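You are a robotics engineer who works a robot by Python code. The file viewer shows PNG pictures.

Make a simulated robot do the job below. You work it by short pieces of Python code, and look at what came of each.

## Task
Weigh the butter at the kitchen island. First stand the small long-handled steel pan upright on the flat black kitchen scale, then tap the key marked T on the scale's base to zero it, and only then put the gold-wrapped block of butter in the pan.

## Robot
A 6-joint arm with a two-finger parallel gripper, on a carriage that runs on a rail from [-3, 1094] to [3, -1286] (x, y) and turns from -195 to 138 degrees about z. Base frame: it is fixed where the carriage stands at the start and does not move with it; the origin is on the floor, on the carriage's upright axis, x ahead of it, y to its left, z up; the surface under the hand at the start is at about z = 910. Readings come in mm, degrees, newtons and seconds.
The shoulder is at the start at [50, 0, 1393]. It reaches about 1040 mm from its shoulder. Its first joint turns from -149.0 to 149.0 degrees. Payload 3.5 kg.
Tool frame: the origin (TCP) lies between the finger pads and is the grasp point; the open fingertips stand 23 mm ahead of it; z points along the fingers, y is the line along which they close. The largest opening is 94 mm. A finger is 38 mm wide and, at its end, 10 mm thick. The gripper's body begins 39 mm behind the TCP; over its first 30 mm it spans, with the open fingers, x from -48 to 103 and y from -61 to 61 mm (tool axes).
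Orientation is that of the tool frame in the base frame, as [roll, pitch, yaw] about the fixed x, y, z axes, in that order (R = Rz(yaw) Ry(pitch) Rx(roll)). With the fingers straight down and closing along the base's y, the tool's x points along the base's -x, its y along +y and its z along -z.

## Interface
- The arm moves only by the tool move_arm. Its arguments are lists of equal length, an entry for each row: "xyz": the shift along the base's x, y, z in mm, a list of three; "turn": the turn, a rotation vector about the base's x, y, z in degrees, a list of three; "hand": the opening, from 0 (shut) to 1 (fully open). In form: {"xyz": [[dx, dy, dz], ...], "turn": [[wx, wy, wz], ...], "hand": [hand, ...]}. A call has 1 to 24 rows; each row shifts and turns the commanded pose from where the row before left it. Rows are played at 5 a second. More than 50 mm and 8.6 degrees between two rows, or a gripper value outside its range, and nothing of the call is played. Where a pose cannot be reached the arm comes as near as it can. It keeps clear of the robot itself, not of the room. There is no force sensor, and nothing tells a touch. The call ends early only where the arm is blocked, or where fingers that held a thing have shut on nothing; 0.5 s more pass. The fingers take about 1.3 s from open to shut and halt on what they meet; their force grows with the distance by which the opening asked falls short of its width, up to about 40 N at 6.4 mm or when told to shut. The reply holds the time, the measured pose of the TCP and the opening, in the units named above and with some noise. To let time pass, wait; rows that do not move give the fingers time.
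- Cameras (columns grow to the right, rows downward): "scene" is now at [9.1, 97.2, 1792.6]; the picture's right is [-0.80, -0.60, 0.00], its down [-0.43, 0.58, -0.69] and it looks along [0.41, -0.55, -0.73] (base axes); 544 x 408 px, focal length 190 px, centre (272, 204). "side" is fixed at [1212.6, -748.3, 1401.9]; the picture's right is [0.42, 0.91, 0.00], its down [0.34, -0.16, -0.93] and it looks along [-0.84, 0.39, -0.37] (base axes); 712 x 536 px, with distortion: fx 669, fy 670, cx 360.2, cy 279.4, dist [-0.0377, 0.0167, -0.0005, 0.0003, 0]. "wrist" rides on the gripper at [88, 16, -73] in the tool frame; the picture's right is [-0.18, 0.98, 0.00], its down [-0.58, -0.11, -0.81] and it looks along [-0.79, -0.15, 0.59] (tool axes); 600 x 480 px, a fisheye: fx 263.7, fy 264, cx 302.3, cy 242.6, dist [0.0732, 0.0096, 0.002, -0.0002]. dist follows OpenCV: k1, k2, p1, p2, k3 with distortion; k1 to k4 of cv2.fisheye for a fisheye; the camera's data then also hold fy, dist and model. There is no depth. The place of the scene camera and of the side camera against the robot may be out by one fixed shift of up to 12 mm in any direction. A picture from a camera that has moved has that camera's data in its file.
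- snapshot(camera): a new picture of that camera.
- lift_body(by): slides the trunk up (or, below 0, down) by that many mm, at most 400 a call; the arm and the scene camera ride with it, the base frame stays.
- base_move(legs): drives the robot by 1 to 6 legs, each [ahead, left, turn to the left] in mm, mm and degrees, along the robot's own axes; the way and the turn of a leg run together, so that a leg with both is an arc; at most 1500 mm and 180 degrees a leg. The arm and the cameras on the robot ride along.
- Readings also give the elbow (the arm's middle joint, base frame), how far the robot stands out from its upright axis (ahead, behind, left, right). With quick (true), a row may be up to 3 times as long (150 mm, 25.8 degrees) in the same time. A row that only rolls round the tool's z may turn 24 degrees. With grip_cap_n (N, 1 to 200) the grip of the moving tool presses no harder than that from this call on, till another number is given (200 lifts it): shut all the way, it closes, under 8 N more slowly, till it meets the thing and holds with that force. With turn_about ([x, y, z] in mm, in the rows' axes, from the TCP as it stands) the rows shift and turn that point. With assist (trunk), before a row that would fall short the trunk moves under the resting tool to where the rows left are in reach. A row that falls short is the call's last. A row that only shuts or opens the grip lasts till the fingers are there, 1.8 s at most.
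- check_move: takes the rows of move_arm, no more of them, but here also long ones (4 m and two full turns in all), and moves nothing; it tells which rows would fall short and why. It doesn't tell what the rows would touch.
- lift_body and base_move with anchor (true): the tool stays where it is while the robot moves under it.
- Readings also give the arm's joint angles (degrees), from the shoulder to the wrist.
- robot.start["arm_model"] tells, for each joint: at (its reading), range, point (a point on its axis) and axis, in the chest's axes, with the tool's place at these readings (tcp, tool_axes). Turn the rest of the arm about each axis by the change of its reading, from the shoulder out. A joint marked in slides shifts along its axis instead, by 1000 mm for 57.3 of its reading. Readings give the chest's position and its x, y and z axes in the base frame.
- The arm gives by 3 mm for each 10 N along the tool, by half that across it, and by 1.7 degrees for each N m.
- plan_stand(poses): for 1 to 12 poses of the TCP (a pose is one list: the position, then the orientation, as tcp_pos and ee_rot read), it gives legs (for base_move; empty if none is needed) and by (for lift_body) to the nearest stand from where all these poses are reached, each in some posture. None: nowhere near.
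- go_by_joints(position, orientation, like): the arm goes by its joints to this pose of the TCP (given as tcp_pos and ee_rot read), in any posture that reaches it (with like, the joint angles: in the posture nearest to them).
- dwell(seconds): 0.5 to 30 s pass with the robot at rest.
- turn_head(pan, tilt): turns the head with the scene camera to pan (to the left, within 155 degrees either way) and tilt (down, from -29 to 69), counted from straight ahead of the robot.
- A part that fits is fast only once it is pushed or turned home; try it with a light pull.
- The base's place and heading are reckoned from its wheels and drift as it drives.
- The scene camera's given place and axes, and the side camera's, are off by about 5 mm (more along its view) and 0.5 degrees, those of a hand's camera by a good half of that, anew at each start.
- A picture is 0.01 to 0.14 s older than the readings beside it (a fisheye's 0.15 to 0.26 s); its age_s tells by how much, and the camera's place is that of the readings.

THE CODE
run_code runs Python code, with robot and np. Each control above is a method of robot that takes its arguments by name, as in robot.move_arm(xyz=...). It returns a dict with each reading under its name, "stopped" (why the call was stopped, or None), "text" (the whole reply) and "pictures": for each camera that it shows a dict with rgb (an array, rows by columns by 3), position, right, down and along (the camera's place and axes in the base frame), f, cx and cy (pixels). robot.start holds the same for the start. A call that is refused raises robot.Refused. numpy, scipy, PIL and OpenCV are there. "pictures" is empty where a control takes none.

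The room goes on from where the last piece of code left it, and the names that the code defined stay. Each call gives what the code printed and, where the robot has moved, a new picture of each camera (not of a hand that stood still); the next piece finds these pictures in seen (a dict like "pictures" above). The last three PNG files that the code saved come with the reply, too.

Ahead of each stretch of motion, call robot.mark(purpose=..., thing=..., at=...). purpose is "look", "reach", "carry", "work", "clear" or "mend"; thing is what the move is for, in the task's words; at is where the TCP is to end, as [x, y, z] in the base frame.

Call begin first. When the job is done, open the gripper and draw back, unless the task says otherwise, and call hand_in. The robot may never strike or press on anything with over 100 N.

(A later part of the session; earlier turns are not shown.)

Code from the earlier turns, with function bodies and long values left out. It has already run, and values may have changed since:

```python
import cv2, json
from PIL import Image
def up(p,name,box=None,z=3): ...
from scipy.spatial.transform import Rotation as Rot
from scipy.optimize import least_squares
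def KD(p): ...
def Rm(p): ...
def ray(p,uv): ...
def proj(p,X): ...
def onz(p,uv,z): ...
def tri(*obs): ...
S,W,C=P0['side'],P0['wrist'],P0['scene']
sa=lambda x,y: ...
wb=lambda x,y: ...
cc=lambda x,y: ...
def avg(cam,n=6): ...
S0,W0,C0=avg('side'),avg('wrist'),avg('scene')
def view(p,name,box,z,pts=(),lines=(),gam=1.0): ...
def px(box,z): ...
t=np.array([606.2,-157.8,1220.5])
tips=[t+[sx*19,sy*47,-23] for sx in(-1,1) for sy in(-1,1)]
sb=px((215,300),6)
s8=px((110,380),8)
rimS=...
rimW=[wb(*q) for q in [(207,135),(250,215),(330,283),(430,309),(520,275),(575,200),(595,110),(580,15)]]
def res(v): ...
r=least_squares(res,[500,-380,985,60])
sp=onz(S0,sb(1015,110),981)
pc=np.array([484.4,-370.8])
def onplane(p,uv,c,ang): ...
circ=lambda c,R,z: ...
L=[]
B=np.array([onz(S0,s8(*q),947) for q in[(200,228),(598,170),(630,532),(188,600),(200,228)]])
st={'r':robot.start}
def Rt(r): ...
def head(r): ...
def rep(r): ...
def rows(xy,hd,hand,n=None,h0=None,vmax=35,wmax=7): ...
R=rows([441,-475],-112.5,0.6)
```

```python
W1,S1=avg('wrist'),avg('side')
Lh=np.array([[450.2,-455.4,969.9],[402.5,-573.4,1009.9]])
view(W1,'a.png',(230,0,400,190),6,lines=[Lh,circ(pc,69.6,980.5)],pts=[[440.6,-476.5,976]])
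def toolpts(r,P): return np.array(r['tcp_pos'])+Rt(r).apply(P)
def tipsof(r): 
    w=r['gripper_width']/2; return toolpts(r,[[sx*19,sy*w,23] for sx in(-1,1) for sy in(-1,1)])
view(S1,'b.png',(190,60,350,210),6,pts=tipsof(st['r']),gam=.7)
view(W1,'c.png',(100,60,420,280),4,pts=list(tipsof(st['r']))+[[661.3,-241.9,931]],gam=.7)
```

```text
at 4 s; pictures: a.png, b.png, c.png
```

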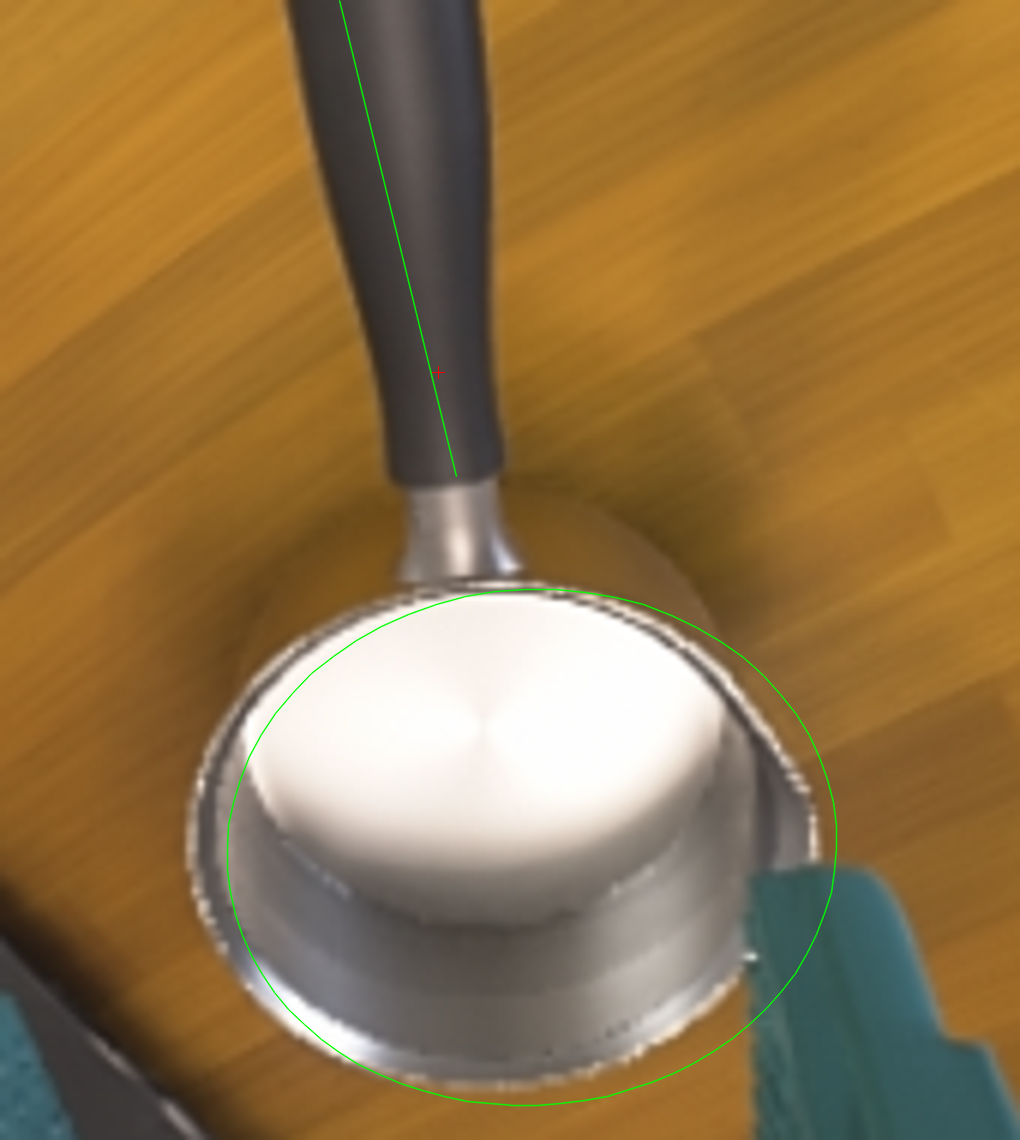

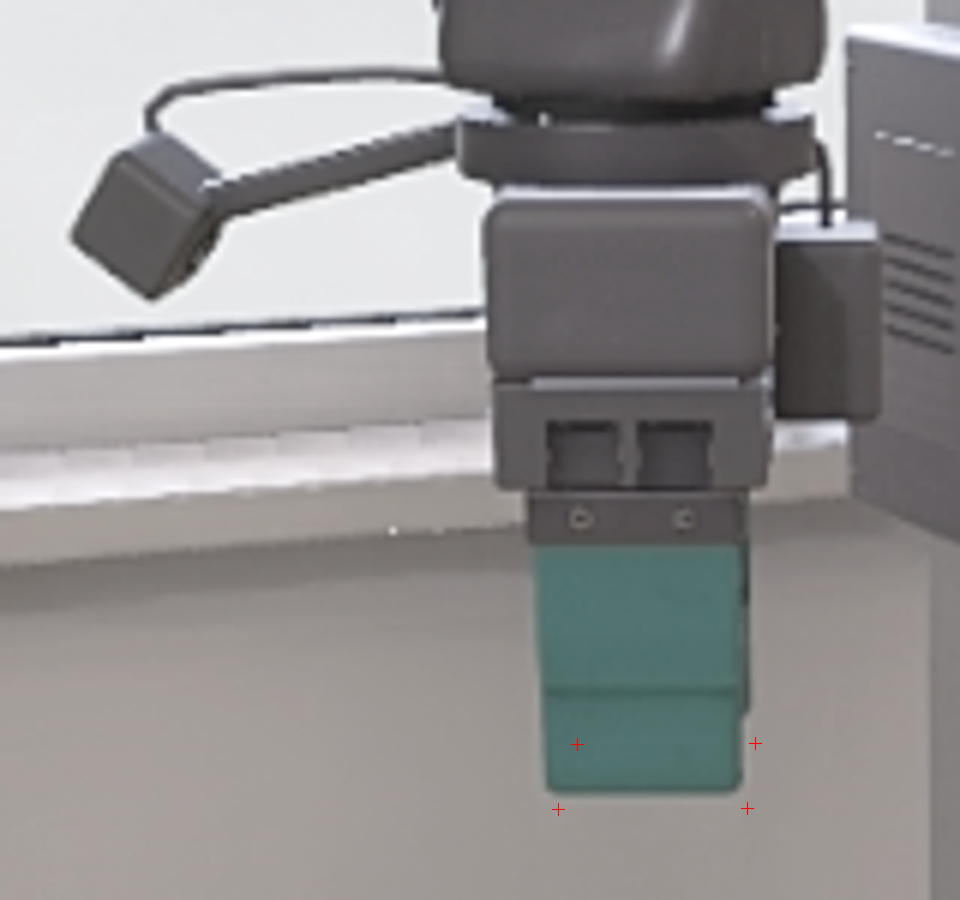

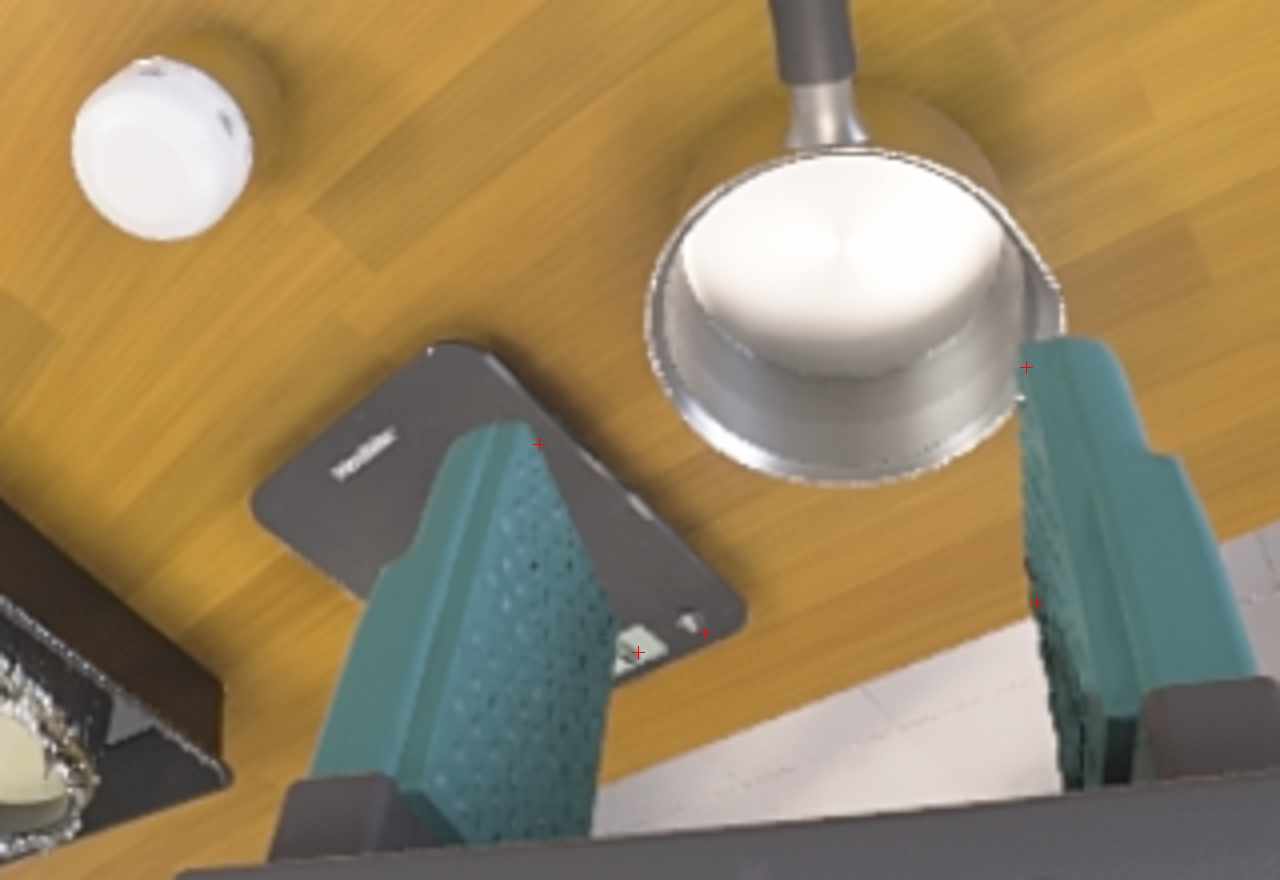

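```python
print({a:b for a,b in W1.items() if a!='rgb'})
with np.printoptions(precision=4): print(Rm(W1),Rm(W0), Rt(st['r']).inv().apply(Rm(W1)),Rt(st['r']).inv().apply(W1['position']-st['r']['tcp_pos']))
w1c=px((100,60),4); w1a=px((230,0),6)
oT=[(S0,sa(1035,381)),(W0,wb(1002,409)),(W1,w1c(688,622))]
ot=[(S0,sa(279,477)),(W0,wb(298,635)),(W1,w1c(152,175))]
for o in (oT,ot):
    for i,j in((0,1),(0,2),(1,2)): print(i,j,tri(o[i],o[j]))
X=np.array([661.3,-241.9,931]); 
for p in (S0,W0,W1):
    q=proj(p,X)[0]; print(q,onz(p,q,931))
```

```text
{'position': array([ 391.2, -550. , 1293.5]), 'right': array([-0.8,  0.6, -0. ]), 'down': array([0.3, 0.5, 0.8]), 'along': array([ 0.4,  0.7, -0.6]), 'f': 263.7, 'cx': 302.3, 'cy': 242.6, 'fy': 264.0, 'dist': array([ 0.1,  0. ,  0. , -0. ]), 'model': 'fisheye', 'age_s': 0.195}
[[-0.8349  0.5505 -0.0033]
 [ 0.3247  0.4971  0.8046]
 [ 0.4446  0.6706 -0.5938]] [[ 0.1839  0.9829 -0.0001]
 [ 0.5821 -0.1088  0.8059]
 [ 0.7921 -0.1483 -0.5922]] [[-0.1857  0.9827 -0.0008]
 [-0.5811 -0.1105 -0.8063]
 [-0.7923 -0.1493  0.5916]] [ 87.1274  16.9526 -73.5559]
0 1 (array([ 661.3, -241.9,  931. ]), array([1.7, 1.7]))
0 2 (array([ 665.8, -247.7,  931.2]), array([4.8, 4.8]))
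1 2 (array([ 666.4, -246.7,  922.3]), array([2.8, 2.8]))
0 1 (array([ 642.1, -564.7,  967.8]), array([1., 1.]))
0 2 (array([ 644.9, -567.3,  971. ]), array([0.9, 0.9]))
1 2 (array([ 645.4, -567.7,  966.4]), array([2.4, 2.4]))
[543.3 416.5] [ 661.3 -241.9  931. ]
[251.2 102.4] [ 661.3 -241.9  931. ]
[275.8 218. ] [ 661.3 -241.9  931. ]
at 4 s; pictures: none, as the robot has not moved
```

```python
r1=st['r']; r0=dict(robot.start); r0['tcp_pos']=[606.2,-157.8,1220.3]; r0['ee_rot']=[180,0,180]
def corr(p,v):
    q=dict(p); R=Rm(p); q['position']=p['position']+R.T@v[:3]
    R2=Rot.from_rotvec(np.radians(v[3:6])).as_matrix()@R; q['right'],q['down'],q['along']=R2; return q
CAL=np.zeros(12)
def cw(p,cal=None):
    cal=CAL if cal is None else cal
    return corr(p,cal[:6] if p.get('model')=='fisheye' else cal[6:12])
s0f=px((520,60),7); s1f=px((190,60),6); s5=px((390,390),5)
known=[(W1,w1c(527,423),toolpts(r1,[19,-27.9,23]),2.),(W1,w1c(1020,345),toolpts(r1,[19,27.9,23]),2.),
 (S0,s0f(362,962),toolpts(r0,[-19,-47,23]),1.2),(S0,s0f(634,857),toolpts(r0,[19,47,23]),1.2),(S0,s0f(785,905),toolpts(r0,[-19,47,23]),1.2),
 (S1,s1f(547,792),toolpts(r1,[19,-37.9,23]),1.),(S1,s1f(742,791),toolpts(r1,[-19,-37.9,23]),1.)]
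free={'T':[(S0,s5(773,133)),(W0,wb(1002,409)),(W1,w1c(688,622))],'timer':ot,
 'd0':[(S0,s5(804,208)),(W0,wb(995,468)),(W1,w1c(641,625))],'d1':[(S0,s5(882,182)),(W0,wb(1057,458)),(W1,w1c(668,652))],
 'd2':[(S0,s5(1058,320)),(W0,wb(1097,593))],'d3':[(S0,s5(979,349)),(W0,wb(1038,601))],
 'logo':[(S0,s5(295,472)),(W1,w1c(364,454))],
 'b1':[(S0,s8(630,532)),(W0,wb(99,535))],'b2':[(S0,s8(660,760)),(W0,wb(147,487))],'b3':[(S0,s8(188,600)),(W0,wb(29,558))],
 'hroot':[(S0,sb(645,305)),(W1,w1a(446,472))]}
rimW1=[w1a(*q) for q in[(190,840),(215,745),(290,645),(380,597),(480,582),(600,603),(205,915),(270,1010),(380,1072),(500,1087),(620,1062),(720,992)]]
rims=[(S0,rimS[:1]+rimS[4:]),(W0,rimW),(W1,rimW1)]
def BA():
    global CAL
    names=list(free); x0=np.r_[CAL,[490,-375,980,66],np.concatenate([tri(*free[n])[0] for n in names])]
    def f(x):
        out=list(x[:12]/np.array([3,3,3,.35,.35,.35,7,7,9,.5,.5,.5]))
        for p,uv,X,s in known: out+=list((proj(cw(p,x),X)[0]-uv)/s)
        for i,n in enumerate(names):
            for p,uv in free[n]: out+=list((proj(cw(p,x),x[16+3*i:19+3*i])[0]-uv)/(1.5 if n in('timer','hroot') else .7))
        for p,qs in rims:
            q=cw(p,x)
            for uv in qs: out.append((np.hypot(*(onz(q,uv,x[14])[:2]-x[12:14]))-x[15])/.9)
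        return out
    r=least_squares(f,x0,loss='soft_l1'); CAL=r.x[:12]
    with np.printoptions(precision=2): print('cal',CAL,'rim',r.x[12:16],'rms',np.sqrt(np.mean(r.fun**2)),'max',abs(r.fun).max())
    out={n:r.x[16+3*i:19+3*i] for i,n in enumerate(names)}; print(out); return out,r.x[12:16]
F,rim=BA()
# handle axis: intersect the two planes
def plane(p,a,b):
    o,d1=ray(p,a);_,d2=ray(p,b);n=np.cross(d1,d2);return o,n/np.linalg.norm(n)
o,n=plane(cw(W1),w1a(446,472),w1a(383,0))
H=[]
for q in (sb(645,305),sb(75,160)):
    oo,d=ray(cw(S0),q); H.append(oo+d*((o-oo)@n)/(d@n))
H=np.array(H);dh=H[1]-H[0];print(H,np.degrees(np.arctan2(dh[1],dh[0])),np.degrees(np.arcsin(dh[2]/np.linalg.norm(dh))))
print('widths',[np.linalg.norm(onz(cw(W1),w1a(a,y),z)-onz(cw(W1),w1a(b,y-10),z)) for a,b,y,z in[(389,503,470,970),(374,493,360,977),(345,491,250,983)]])
```

```text
cal [ 0.74  1.97 -0.5   0.42 -0.38  0.23  0.5   3.77  4.7   0.07 -0.06  0.27] rim [ 491.69 -372.91  979.56   68.62] rms 0.4022750170640524 max 1.2036644178270088
{'T': array([ 665.8, -242.8,  930.8]), 'timer': array([ 649.4, -564.6,  968.9]), 'd0': array([ 690.2, -253. ,  927.2]), 'd1': array([ 690.7, -229.2,  928.3]), 'd2': array([ 751.8, -229.8,  928.7]), 'd3': array([ 751.8, -253.8,  928.2]), 'logo': array([ 722.3, -416.2,  926.9]), 'b1': array([ 571.5, -661. ,  948.6]), 'b2': array([ 571. , -660.6,  909.6]), 'b3': array([ 562.1, -719.3,  948.5]), 'hroot': array([ 452.5, -452.7,  966.1])}
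[[ 451.8 -453.8  965.5]
 [ 394.4 -568.8  999.3]] -116.53246837074134 14.745203380826645
widths [np.float64(22.752632600334465), np.float64(22.322071867576533), np.float64(25.862791557260536)]
at 4 s; pictures: none, as the robot has not moved
```

```python
robot.mark(purpose='reach',thing='small long-handled steel pan',at=[443,-471.5,973])
r=rep(robot.lift_body(by=-247))
W2,S2=avg('wrist',3),avg('side',3); r2=r
view(cw(W2),'a.png',(150,0,480,300),3,lines=[H,circ(rim[:2],rim[3],rim[2])],pts=list(tipsof(r)))
view(cw(S2),'b.png',(200,230,460,420),5,lines=[H,circ(rim[:2],rim[3],rim[2])],pts=list(tipsof(r)))
```

```text
6.9 [439.3, -474.7, 973.1] [-179.8, -0.2, -112.8] w 55.8 [50.6, 0.0, 6.1, 6.1, -0.1, -89.8, -117.9] chest [-0.5, 0.7, 1144.9] stopped None
at 7 s; pictures: scene, wrist, side, a.png, b.png
```

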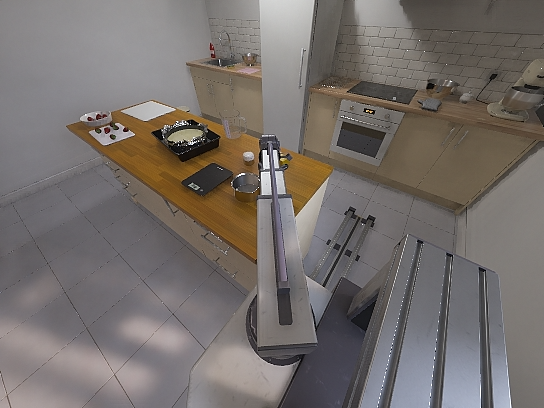

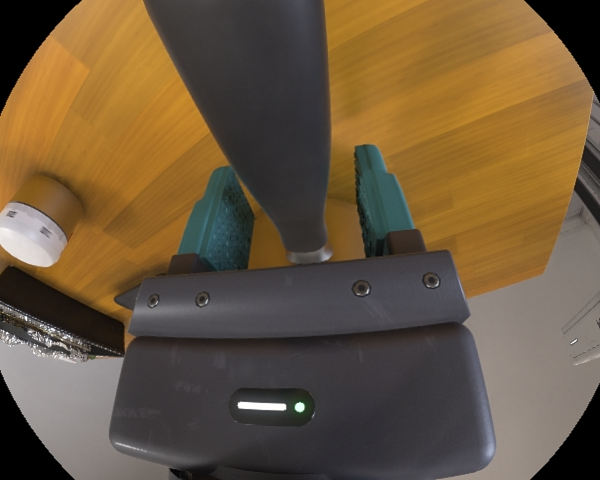

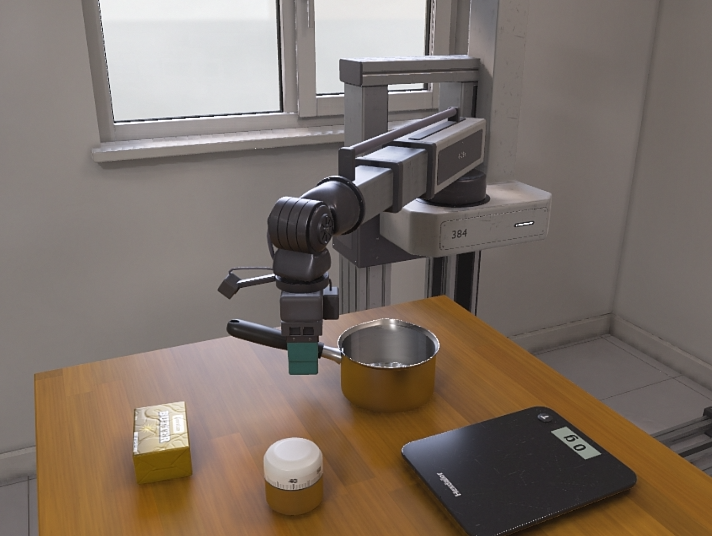

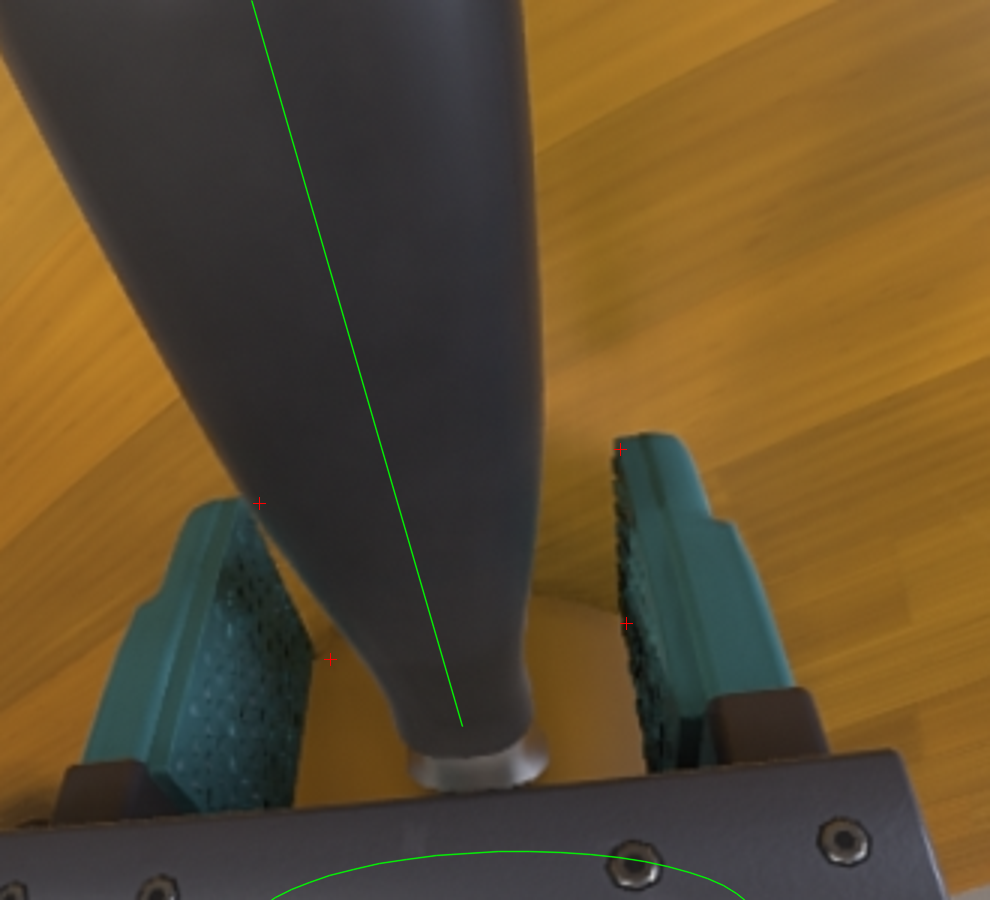

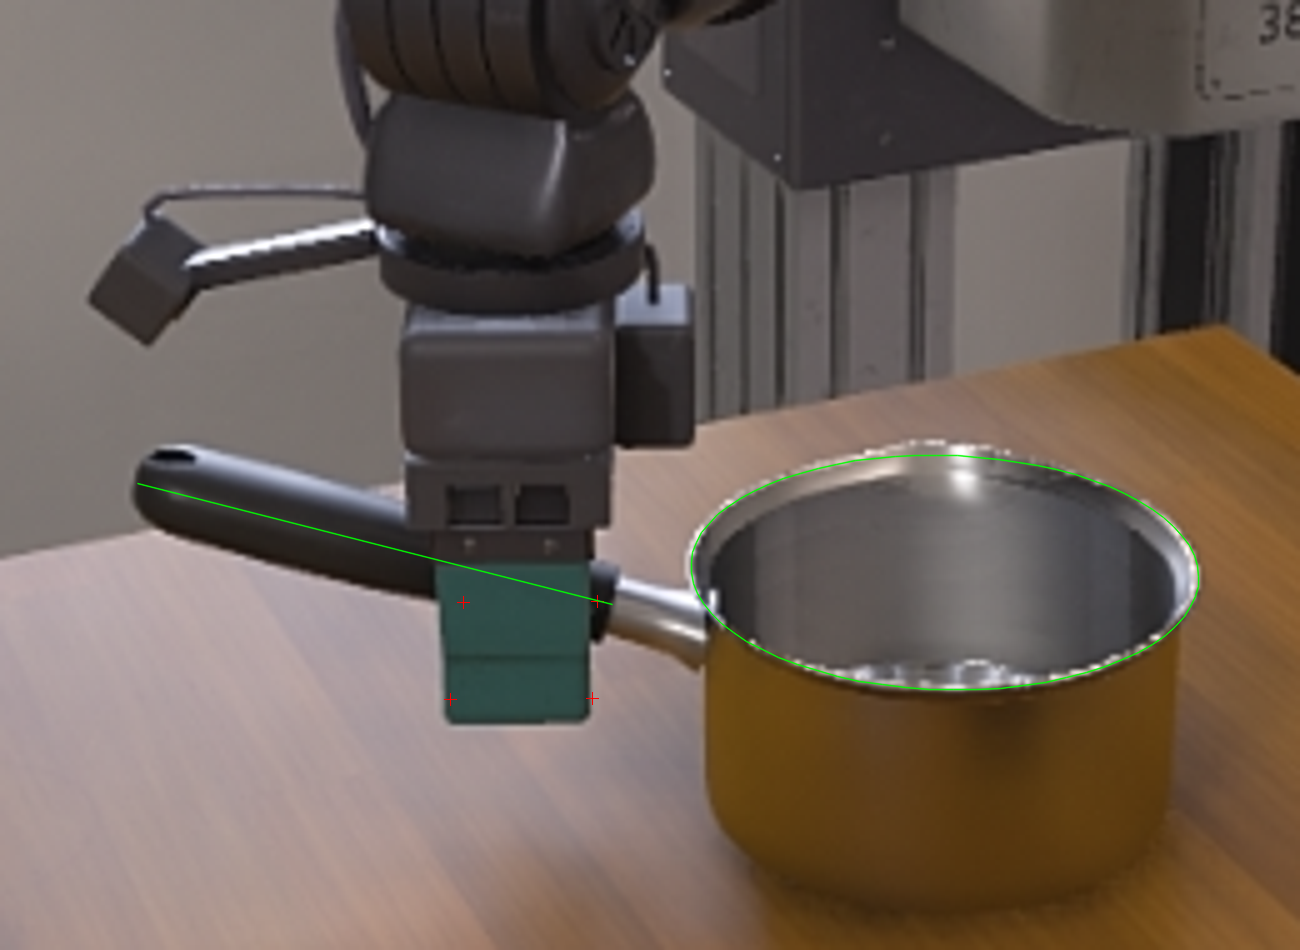

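```python
R=rows([441.8,-471],-116,0.4,n=2)
R['xyz']+=[[0,0,0]];R['turn']+=[[0,0,0]];R['hand']+=[0]
rg=rep(robot.move_arm(**R))
Sg=avg('side',3)
if 14<rg['gripper_width']<30:
    robot.mark(purpose='carry',thing='small long-handled steel pan',at=[676,-445,991])
    r=rep(robot.lift_body(by=65))
S3=avg('side',3); r3=r
d=np.array(r['tcp_pos'])-rg['tcp_pos']
view(cw(Sg),'a.png',(200,230,460,420),5,lines=[H,circ(rim[:2],rim[3],rim[2])])
view(cw(S3),'b.png',(200,200,460,400),5,lines=[H+d,circ(rim[:2],rim[3],rim[2])+d])
```

```text
8.2 [442.4, -471.0, 973.4] [-179.8, -0.2, -115.7] w 25.3 [50.2, 0.0, 6.1, 6.1, -0.1, -89.8, -114.5] chest [-0.5, 0.7, 1145.3] stopped None
9.6 [443.7, -472.6, 1039.9] [179.9, 0.3, -115.7] w 25.6 [50.3, 0.0, 6.2, 6.2, 0.3, -90.2, -114.6] chest [-0.5, 0.2, 1210.7] stopped None
at 10 s; pictures: scene, wrist, side, a.png, b.png
```

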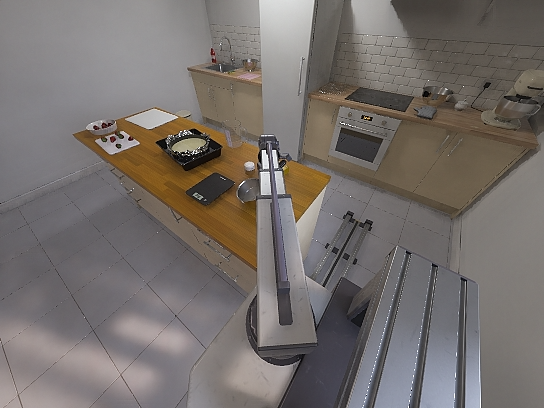

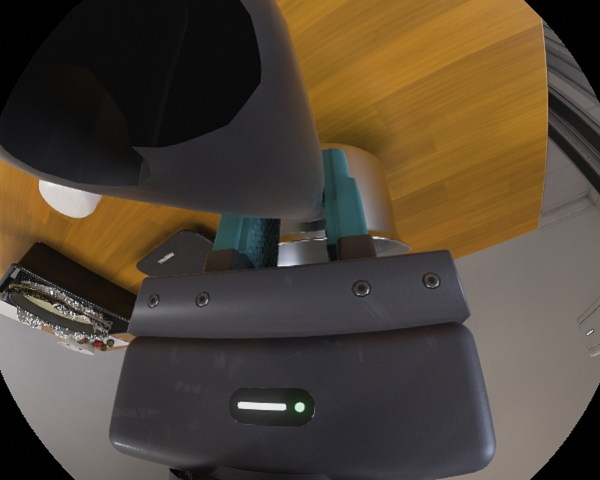

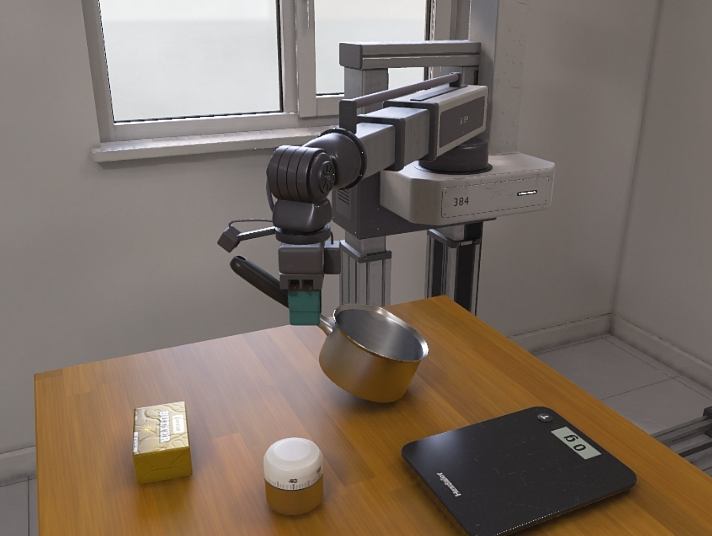

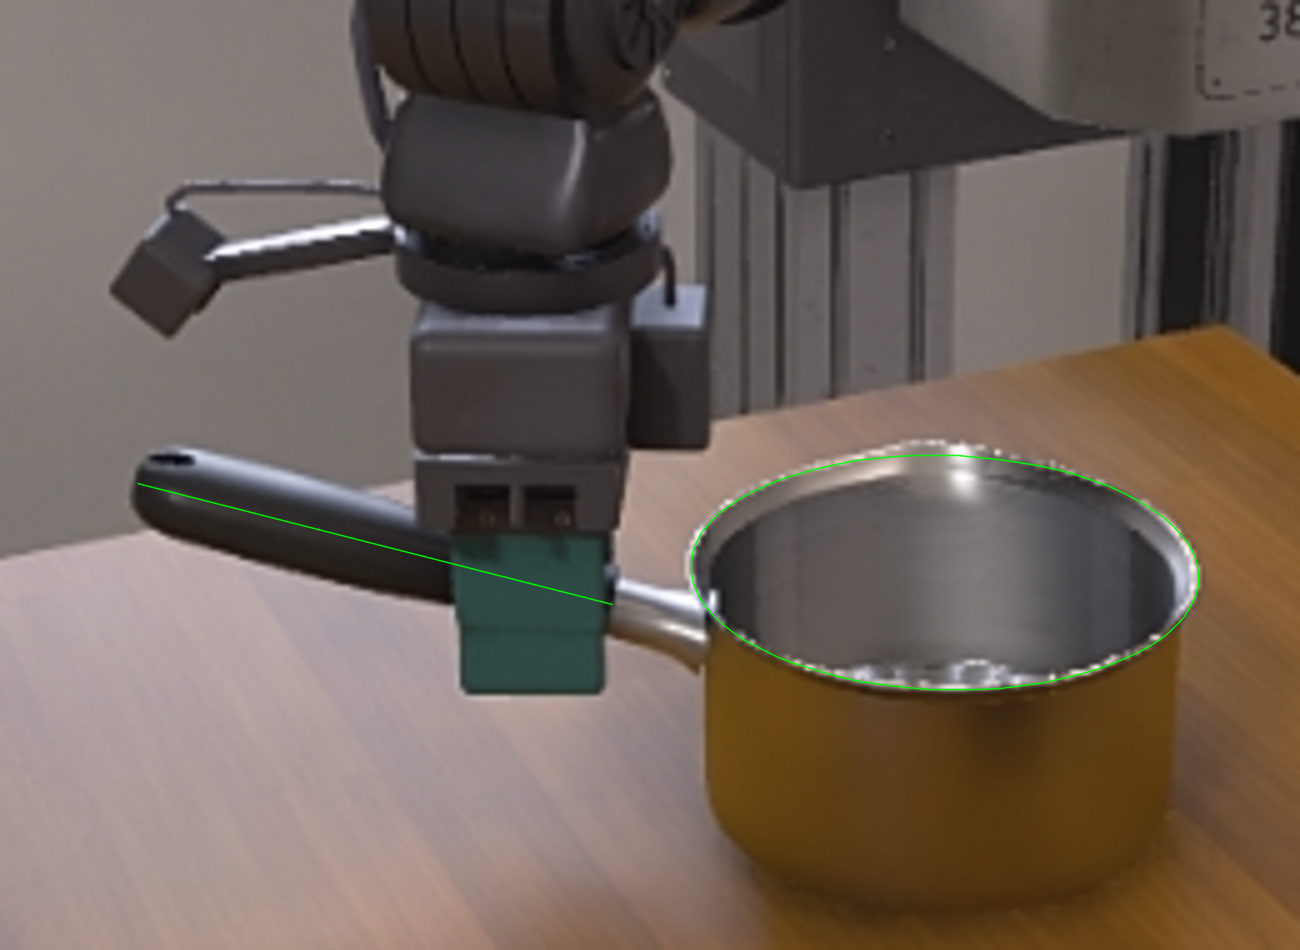

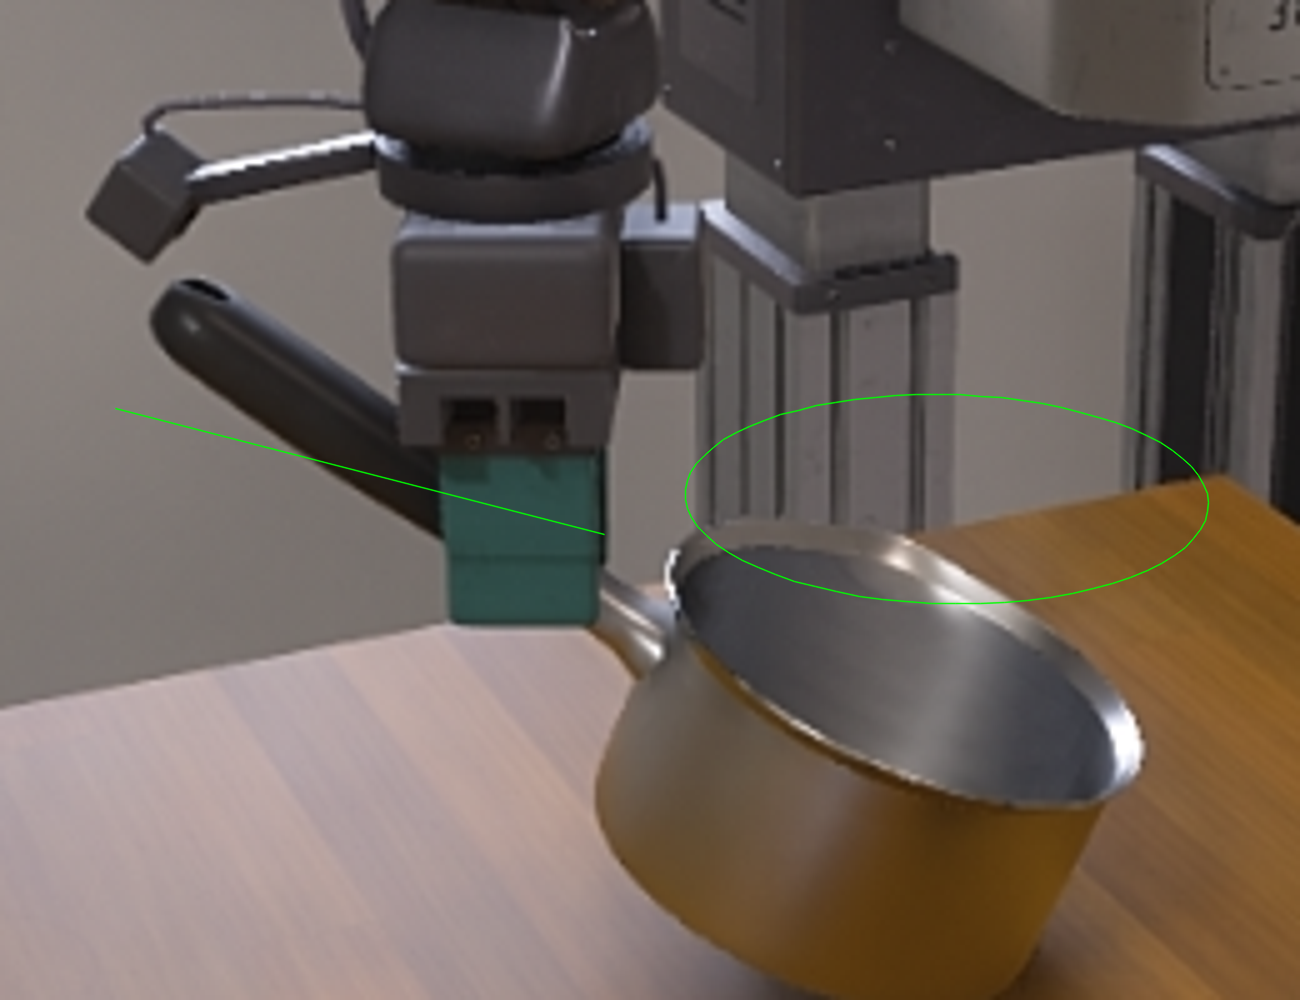

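```python
S3=avg('side',4)
s3=px((200,200),5)
rim3=[s3(*q) for q in[(665,575),(685,535),(690,640),(745,705),(830,758),(930,792),(1040,808),(1115,793),(1143,748),(1115,685),(1050,620)]]
u=np.array([np.cos(np.radians(-116.3)),np.sin(np.radians(-116.3)),0]); v=np.cross([0,0,1],u)
c0=np.r_[rim[:2],rim[2]]
def fitpose(p,pts,tipuv,x0):
    def f(x):
        R=Rot.from_rotvec(np.radians(x[3:6])); c=x[:3]; n=R.apply([0,0,1]); out=[]
        for uv in pts:
            o,d=ray(p,uv); X=o+d*((c-o)@n)/(d@n); out.append(np.linalg.norm(X-c)-rim[3])
        out+=list(proj(p,c+R.apply(H[1]-c0))[0]-tipuv)
        out.append((c+R.apply(H[0]+dh*.25-c0)-st['r']['tcp_pos'])@v); out.append((R.apply(dh)@v)*.3)
        return out
    return least_squares(f,x0)
q=fitpose(cw(S3),rim3,s3(158,300),np.r_[c0+[0,0,10],-20*v]); print(q.x,q.fun)
Rp=Rot.from_rotvec(np.radians(q.x[3:])); T=lambda P:q.x[:3]+Rp.apply(P-c0)
prof=[(63,970),(63,922),(60,914),(53,910)]
print('lowest',[T(circ(rim[:2],a,b))[:,2].min() for a,b in prof],'tilt',q.x[3:]@v,q.x[3:]@u)
print('handle in tool',Rt(st['r']).inv().apply(T(H)-st['r']['tcp_pos']),Rt(rg).inv().apply(H-rg['tcp_pos']))
view(cw(S3),'a.png',(200,210,460,430),5,lines=[T(H),T(circ(rim[:2],rim[3],rim[2]))]+[T(circ(rim[:2],a,b)) for a,b in prof[2:]],gam=.8)
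view(cw(S0),'b.png',(300,300,460,430),7,lines=[circ(rim[:2],a,b) for a,b in prof],gam=.8)
```

```text
[ 490.4 -384.6  998.9  -17.9   10.5   -1.7] [-0.6  0.1 -1.3  1.7  1.5 -1.3 -1.5 -0.1  0.7 -0.5 -0.2 -1.4  0.3 -0.3
 -0.8]
lowest [np.float64(967.6556290448847), np.float64(922.7739548968807), np.float64(916.3573175188803), np.float64(915.0990085154363)] tilt -20.71169848638703 -1.5149585688906986
handle in tool [[-10.1  -0.5  22.2]
 [ 97.6   3.5 -55.5]] [[-19.6  -1.    7.8]
 [109.    0.8 -25.6]]
at 10 s; pictures: a.png, b.png
```

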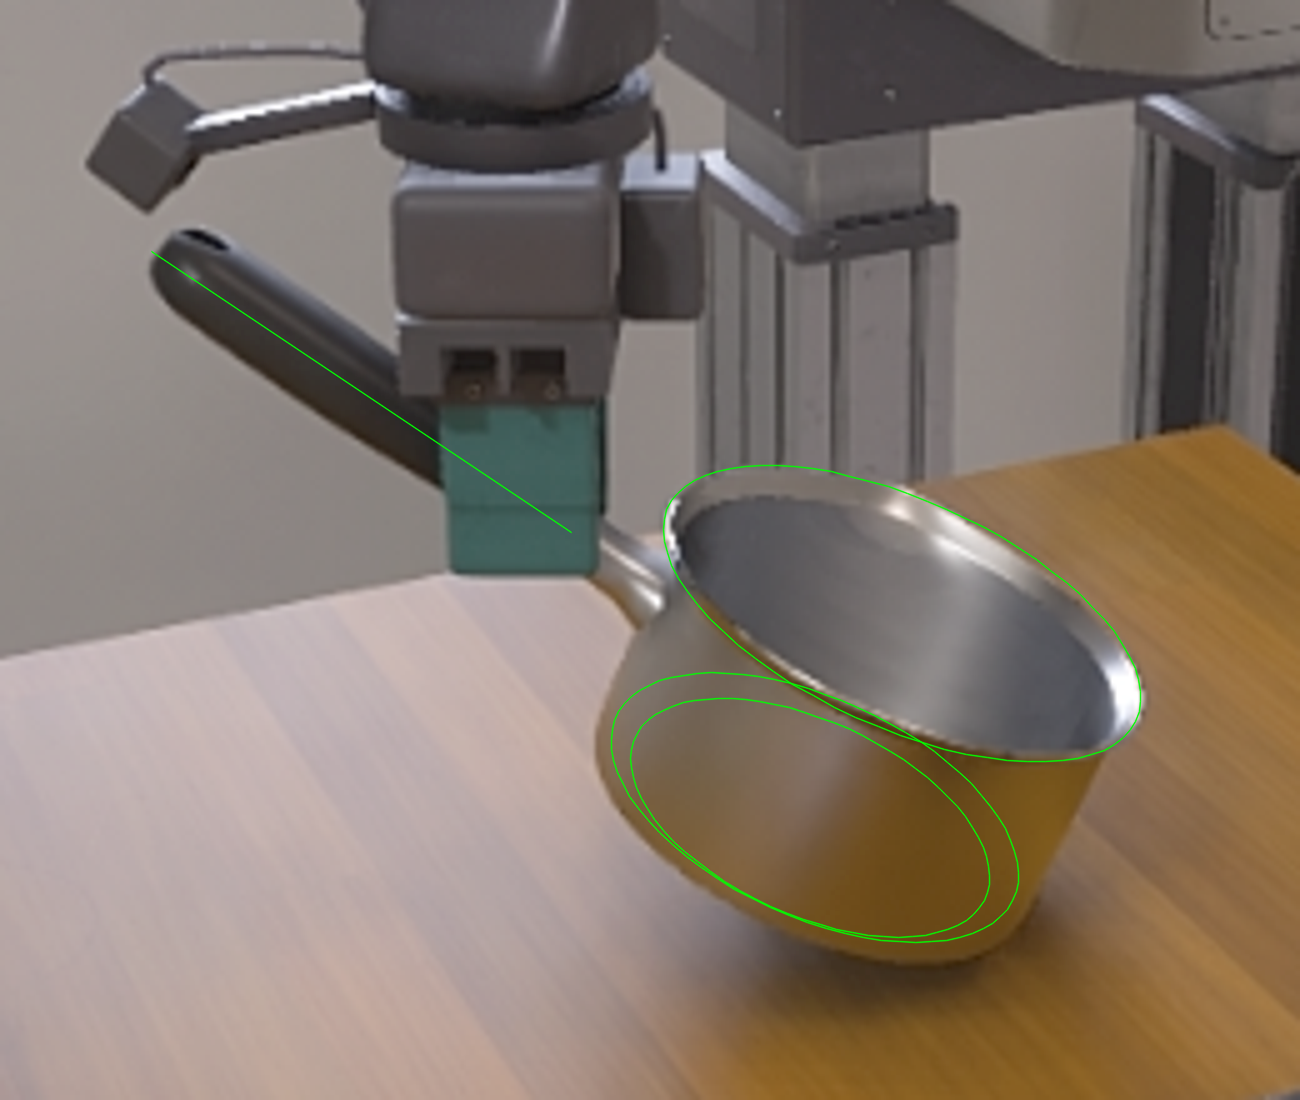

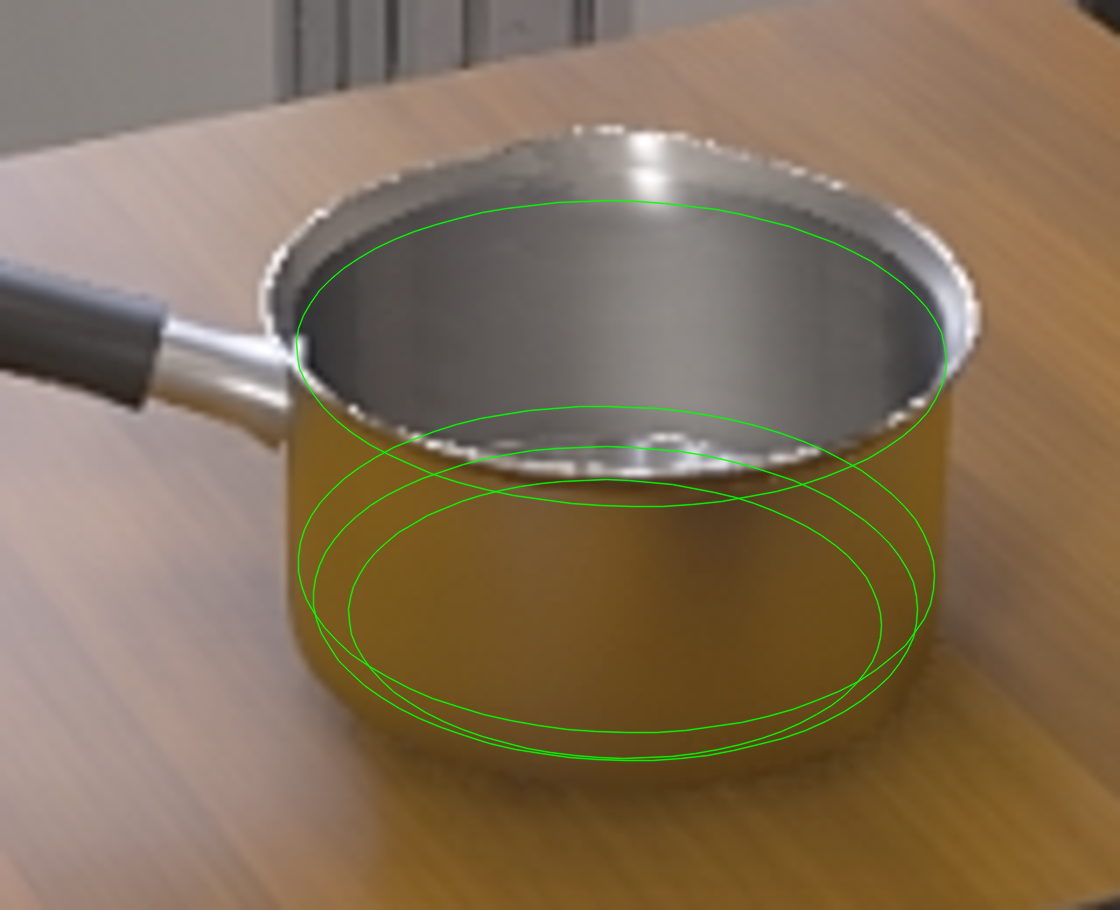

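```python
robot.mark(purpose='mend',thing='small long-handled steel pan',at=[443,-471.5,975])
r=rep(robot.lift_body(by=-64))
S4=avg('side',3)
view(cw(S4),'a.png',(200,230,460,420),5,lines=[H,circ(rim[:2],rim[3],rim[2])])
```

```text
10.7 [441.9, -473.6, 973.9] [179.9, 0.3, -115.8] w 25.6 [50.4, 0.0, 6.2, 6.2, 0.2, -90.2, -114.6] chest [-0.4, 0.4, 1145.2] stopped None
at 11 s; pictures: scene, wrist, side, a.png
```

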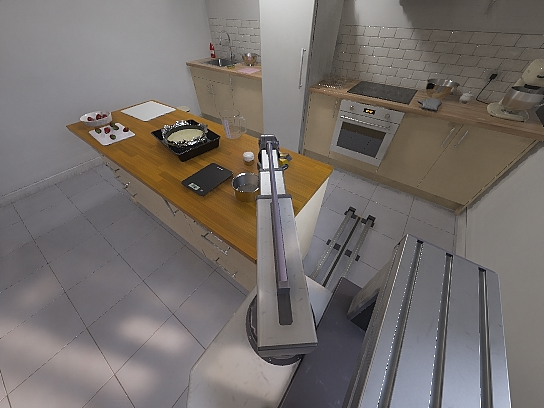

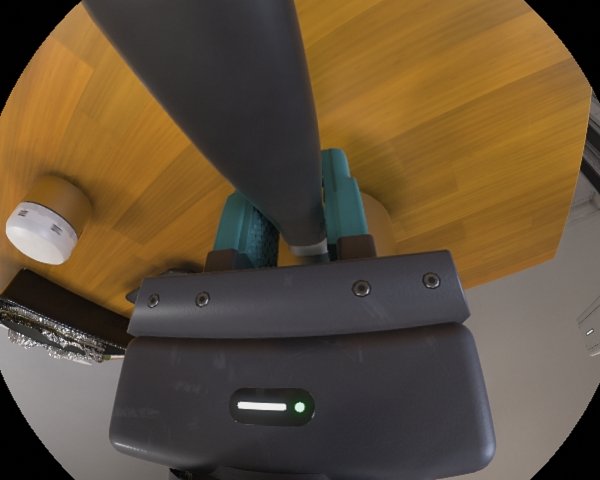

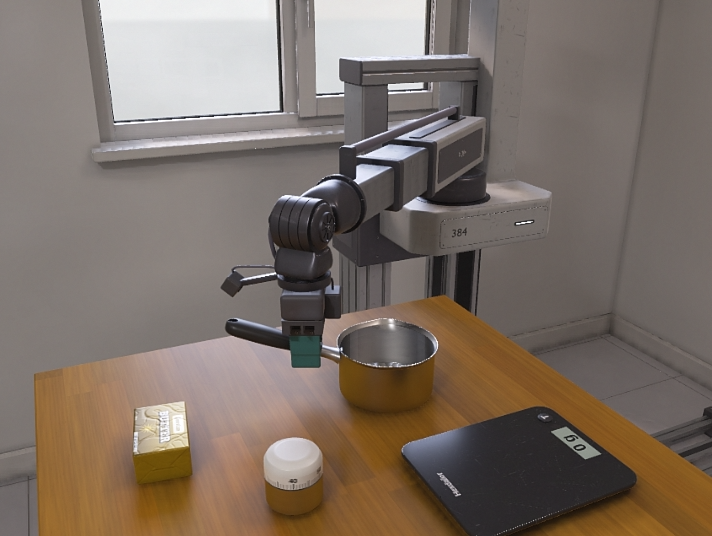

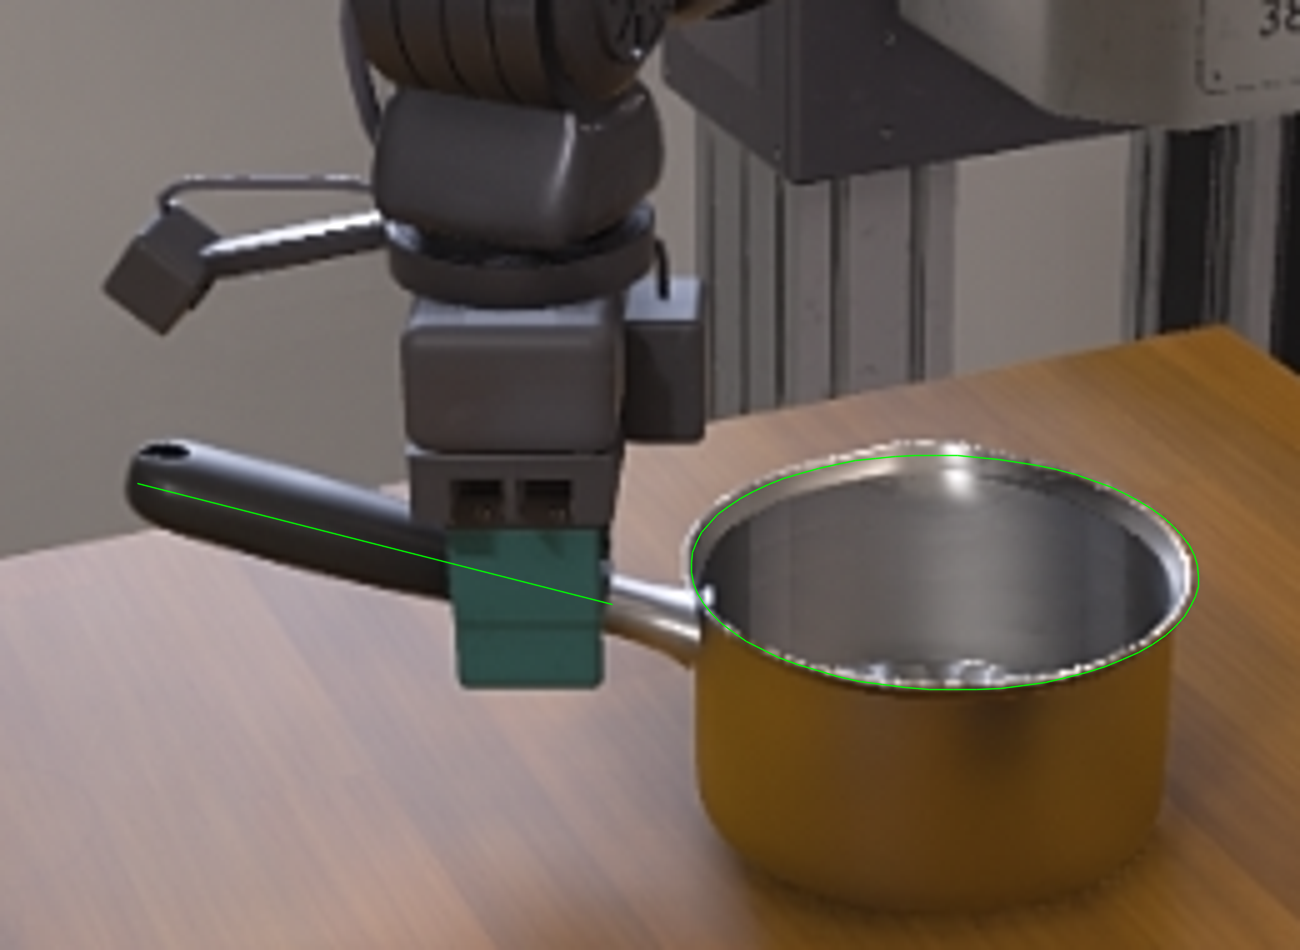

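```python
pc=rim[:2]+1.5*u[:2]
a=np.radians(-46.3); g=pc+64.6*np.array([np.cos(a),np.sin(a)]); print(g)
robot.mark(purpose='mend',thing='small long-handled steel pan',at=[float(g[0]),float(g[1]),960])
rep(robot.move_arm(xyz=[[0,0,0]],turn=[[0,0,0]],hand=[0.45]))
rep(robot.lift_body(by=50))
R=rows(g,-136.3,0.45); print(robot.check_move(**R)['text'])
r=rep(robot.move_arm(**R))
W5,S5=avg('wrist',3),avg('side',3); r5=r
view(cw(W5),'a.png',(150,60,600,360),3,lines=[circ(pc,rim[3],rim[2])],pts=list(tipsof(r)))
view(cw(S5),'b.png',(220,230,480,420),5,lines=[H,circ(pc,rim[3],rim[2])],pts=list(tipsof(r)))
```

```text
[ 535.7 -421. ]
11.5 [442.0, -473.4, 974.4] [180.0, 0.0, -115.7] w 42.4 [50.3, 0.0, 6.2, 6.2, 0.0, -90.2, -114.5] chest [-0.9, -0.3, 1146.4] stopped None
12.8 [443.4, -472.1, 1023.9] [180.0, 0.0, -115.7] w 42.4 [50.3, 0.0, 6.2, 6.2, 0.0, -90.2, -114.5] chest [0.3, 1.0, 1196.8] stopped None
every row is in reach
14.2 [535.6, -420.8, 1025.0] [179.8, 0.1, -136.6] w 42.4 [41.0, 0.0, 7.0, 7.0, 0.1, -90.2, -84.4] chest [0.3, 1.0, 1196.8] stopped None
at 14 s; pictures: scene, wrist, side, a.png, b.png
```

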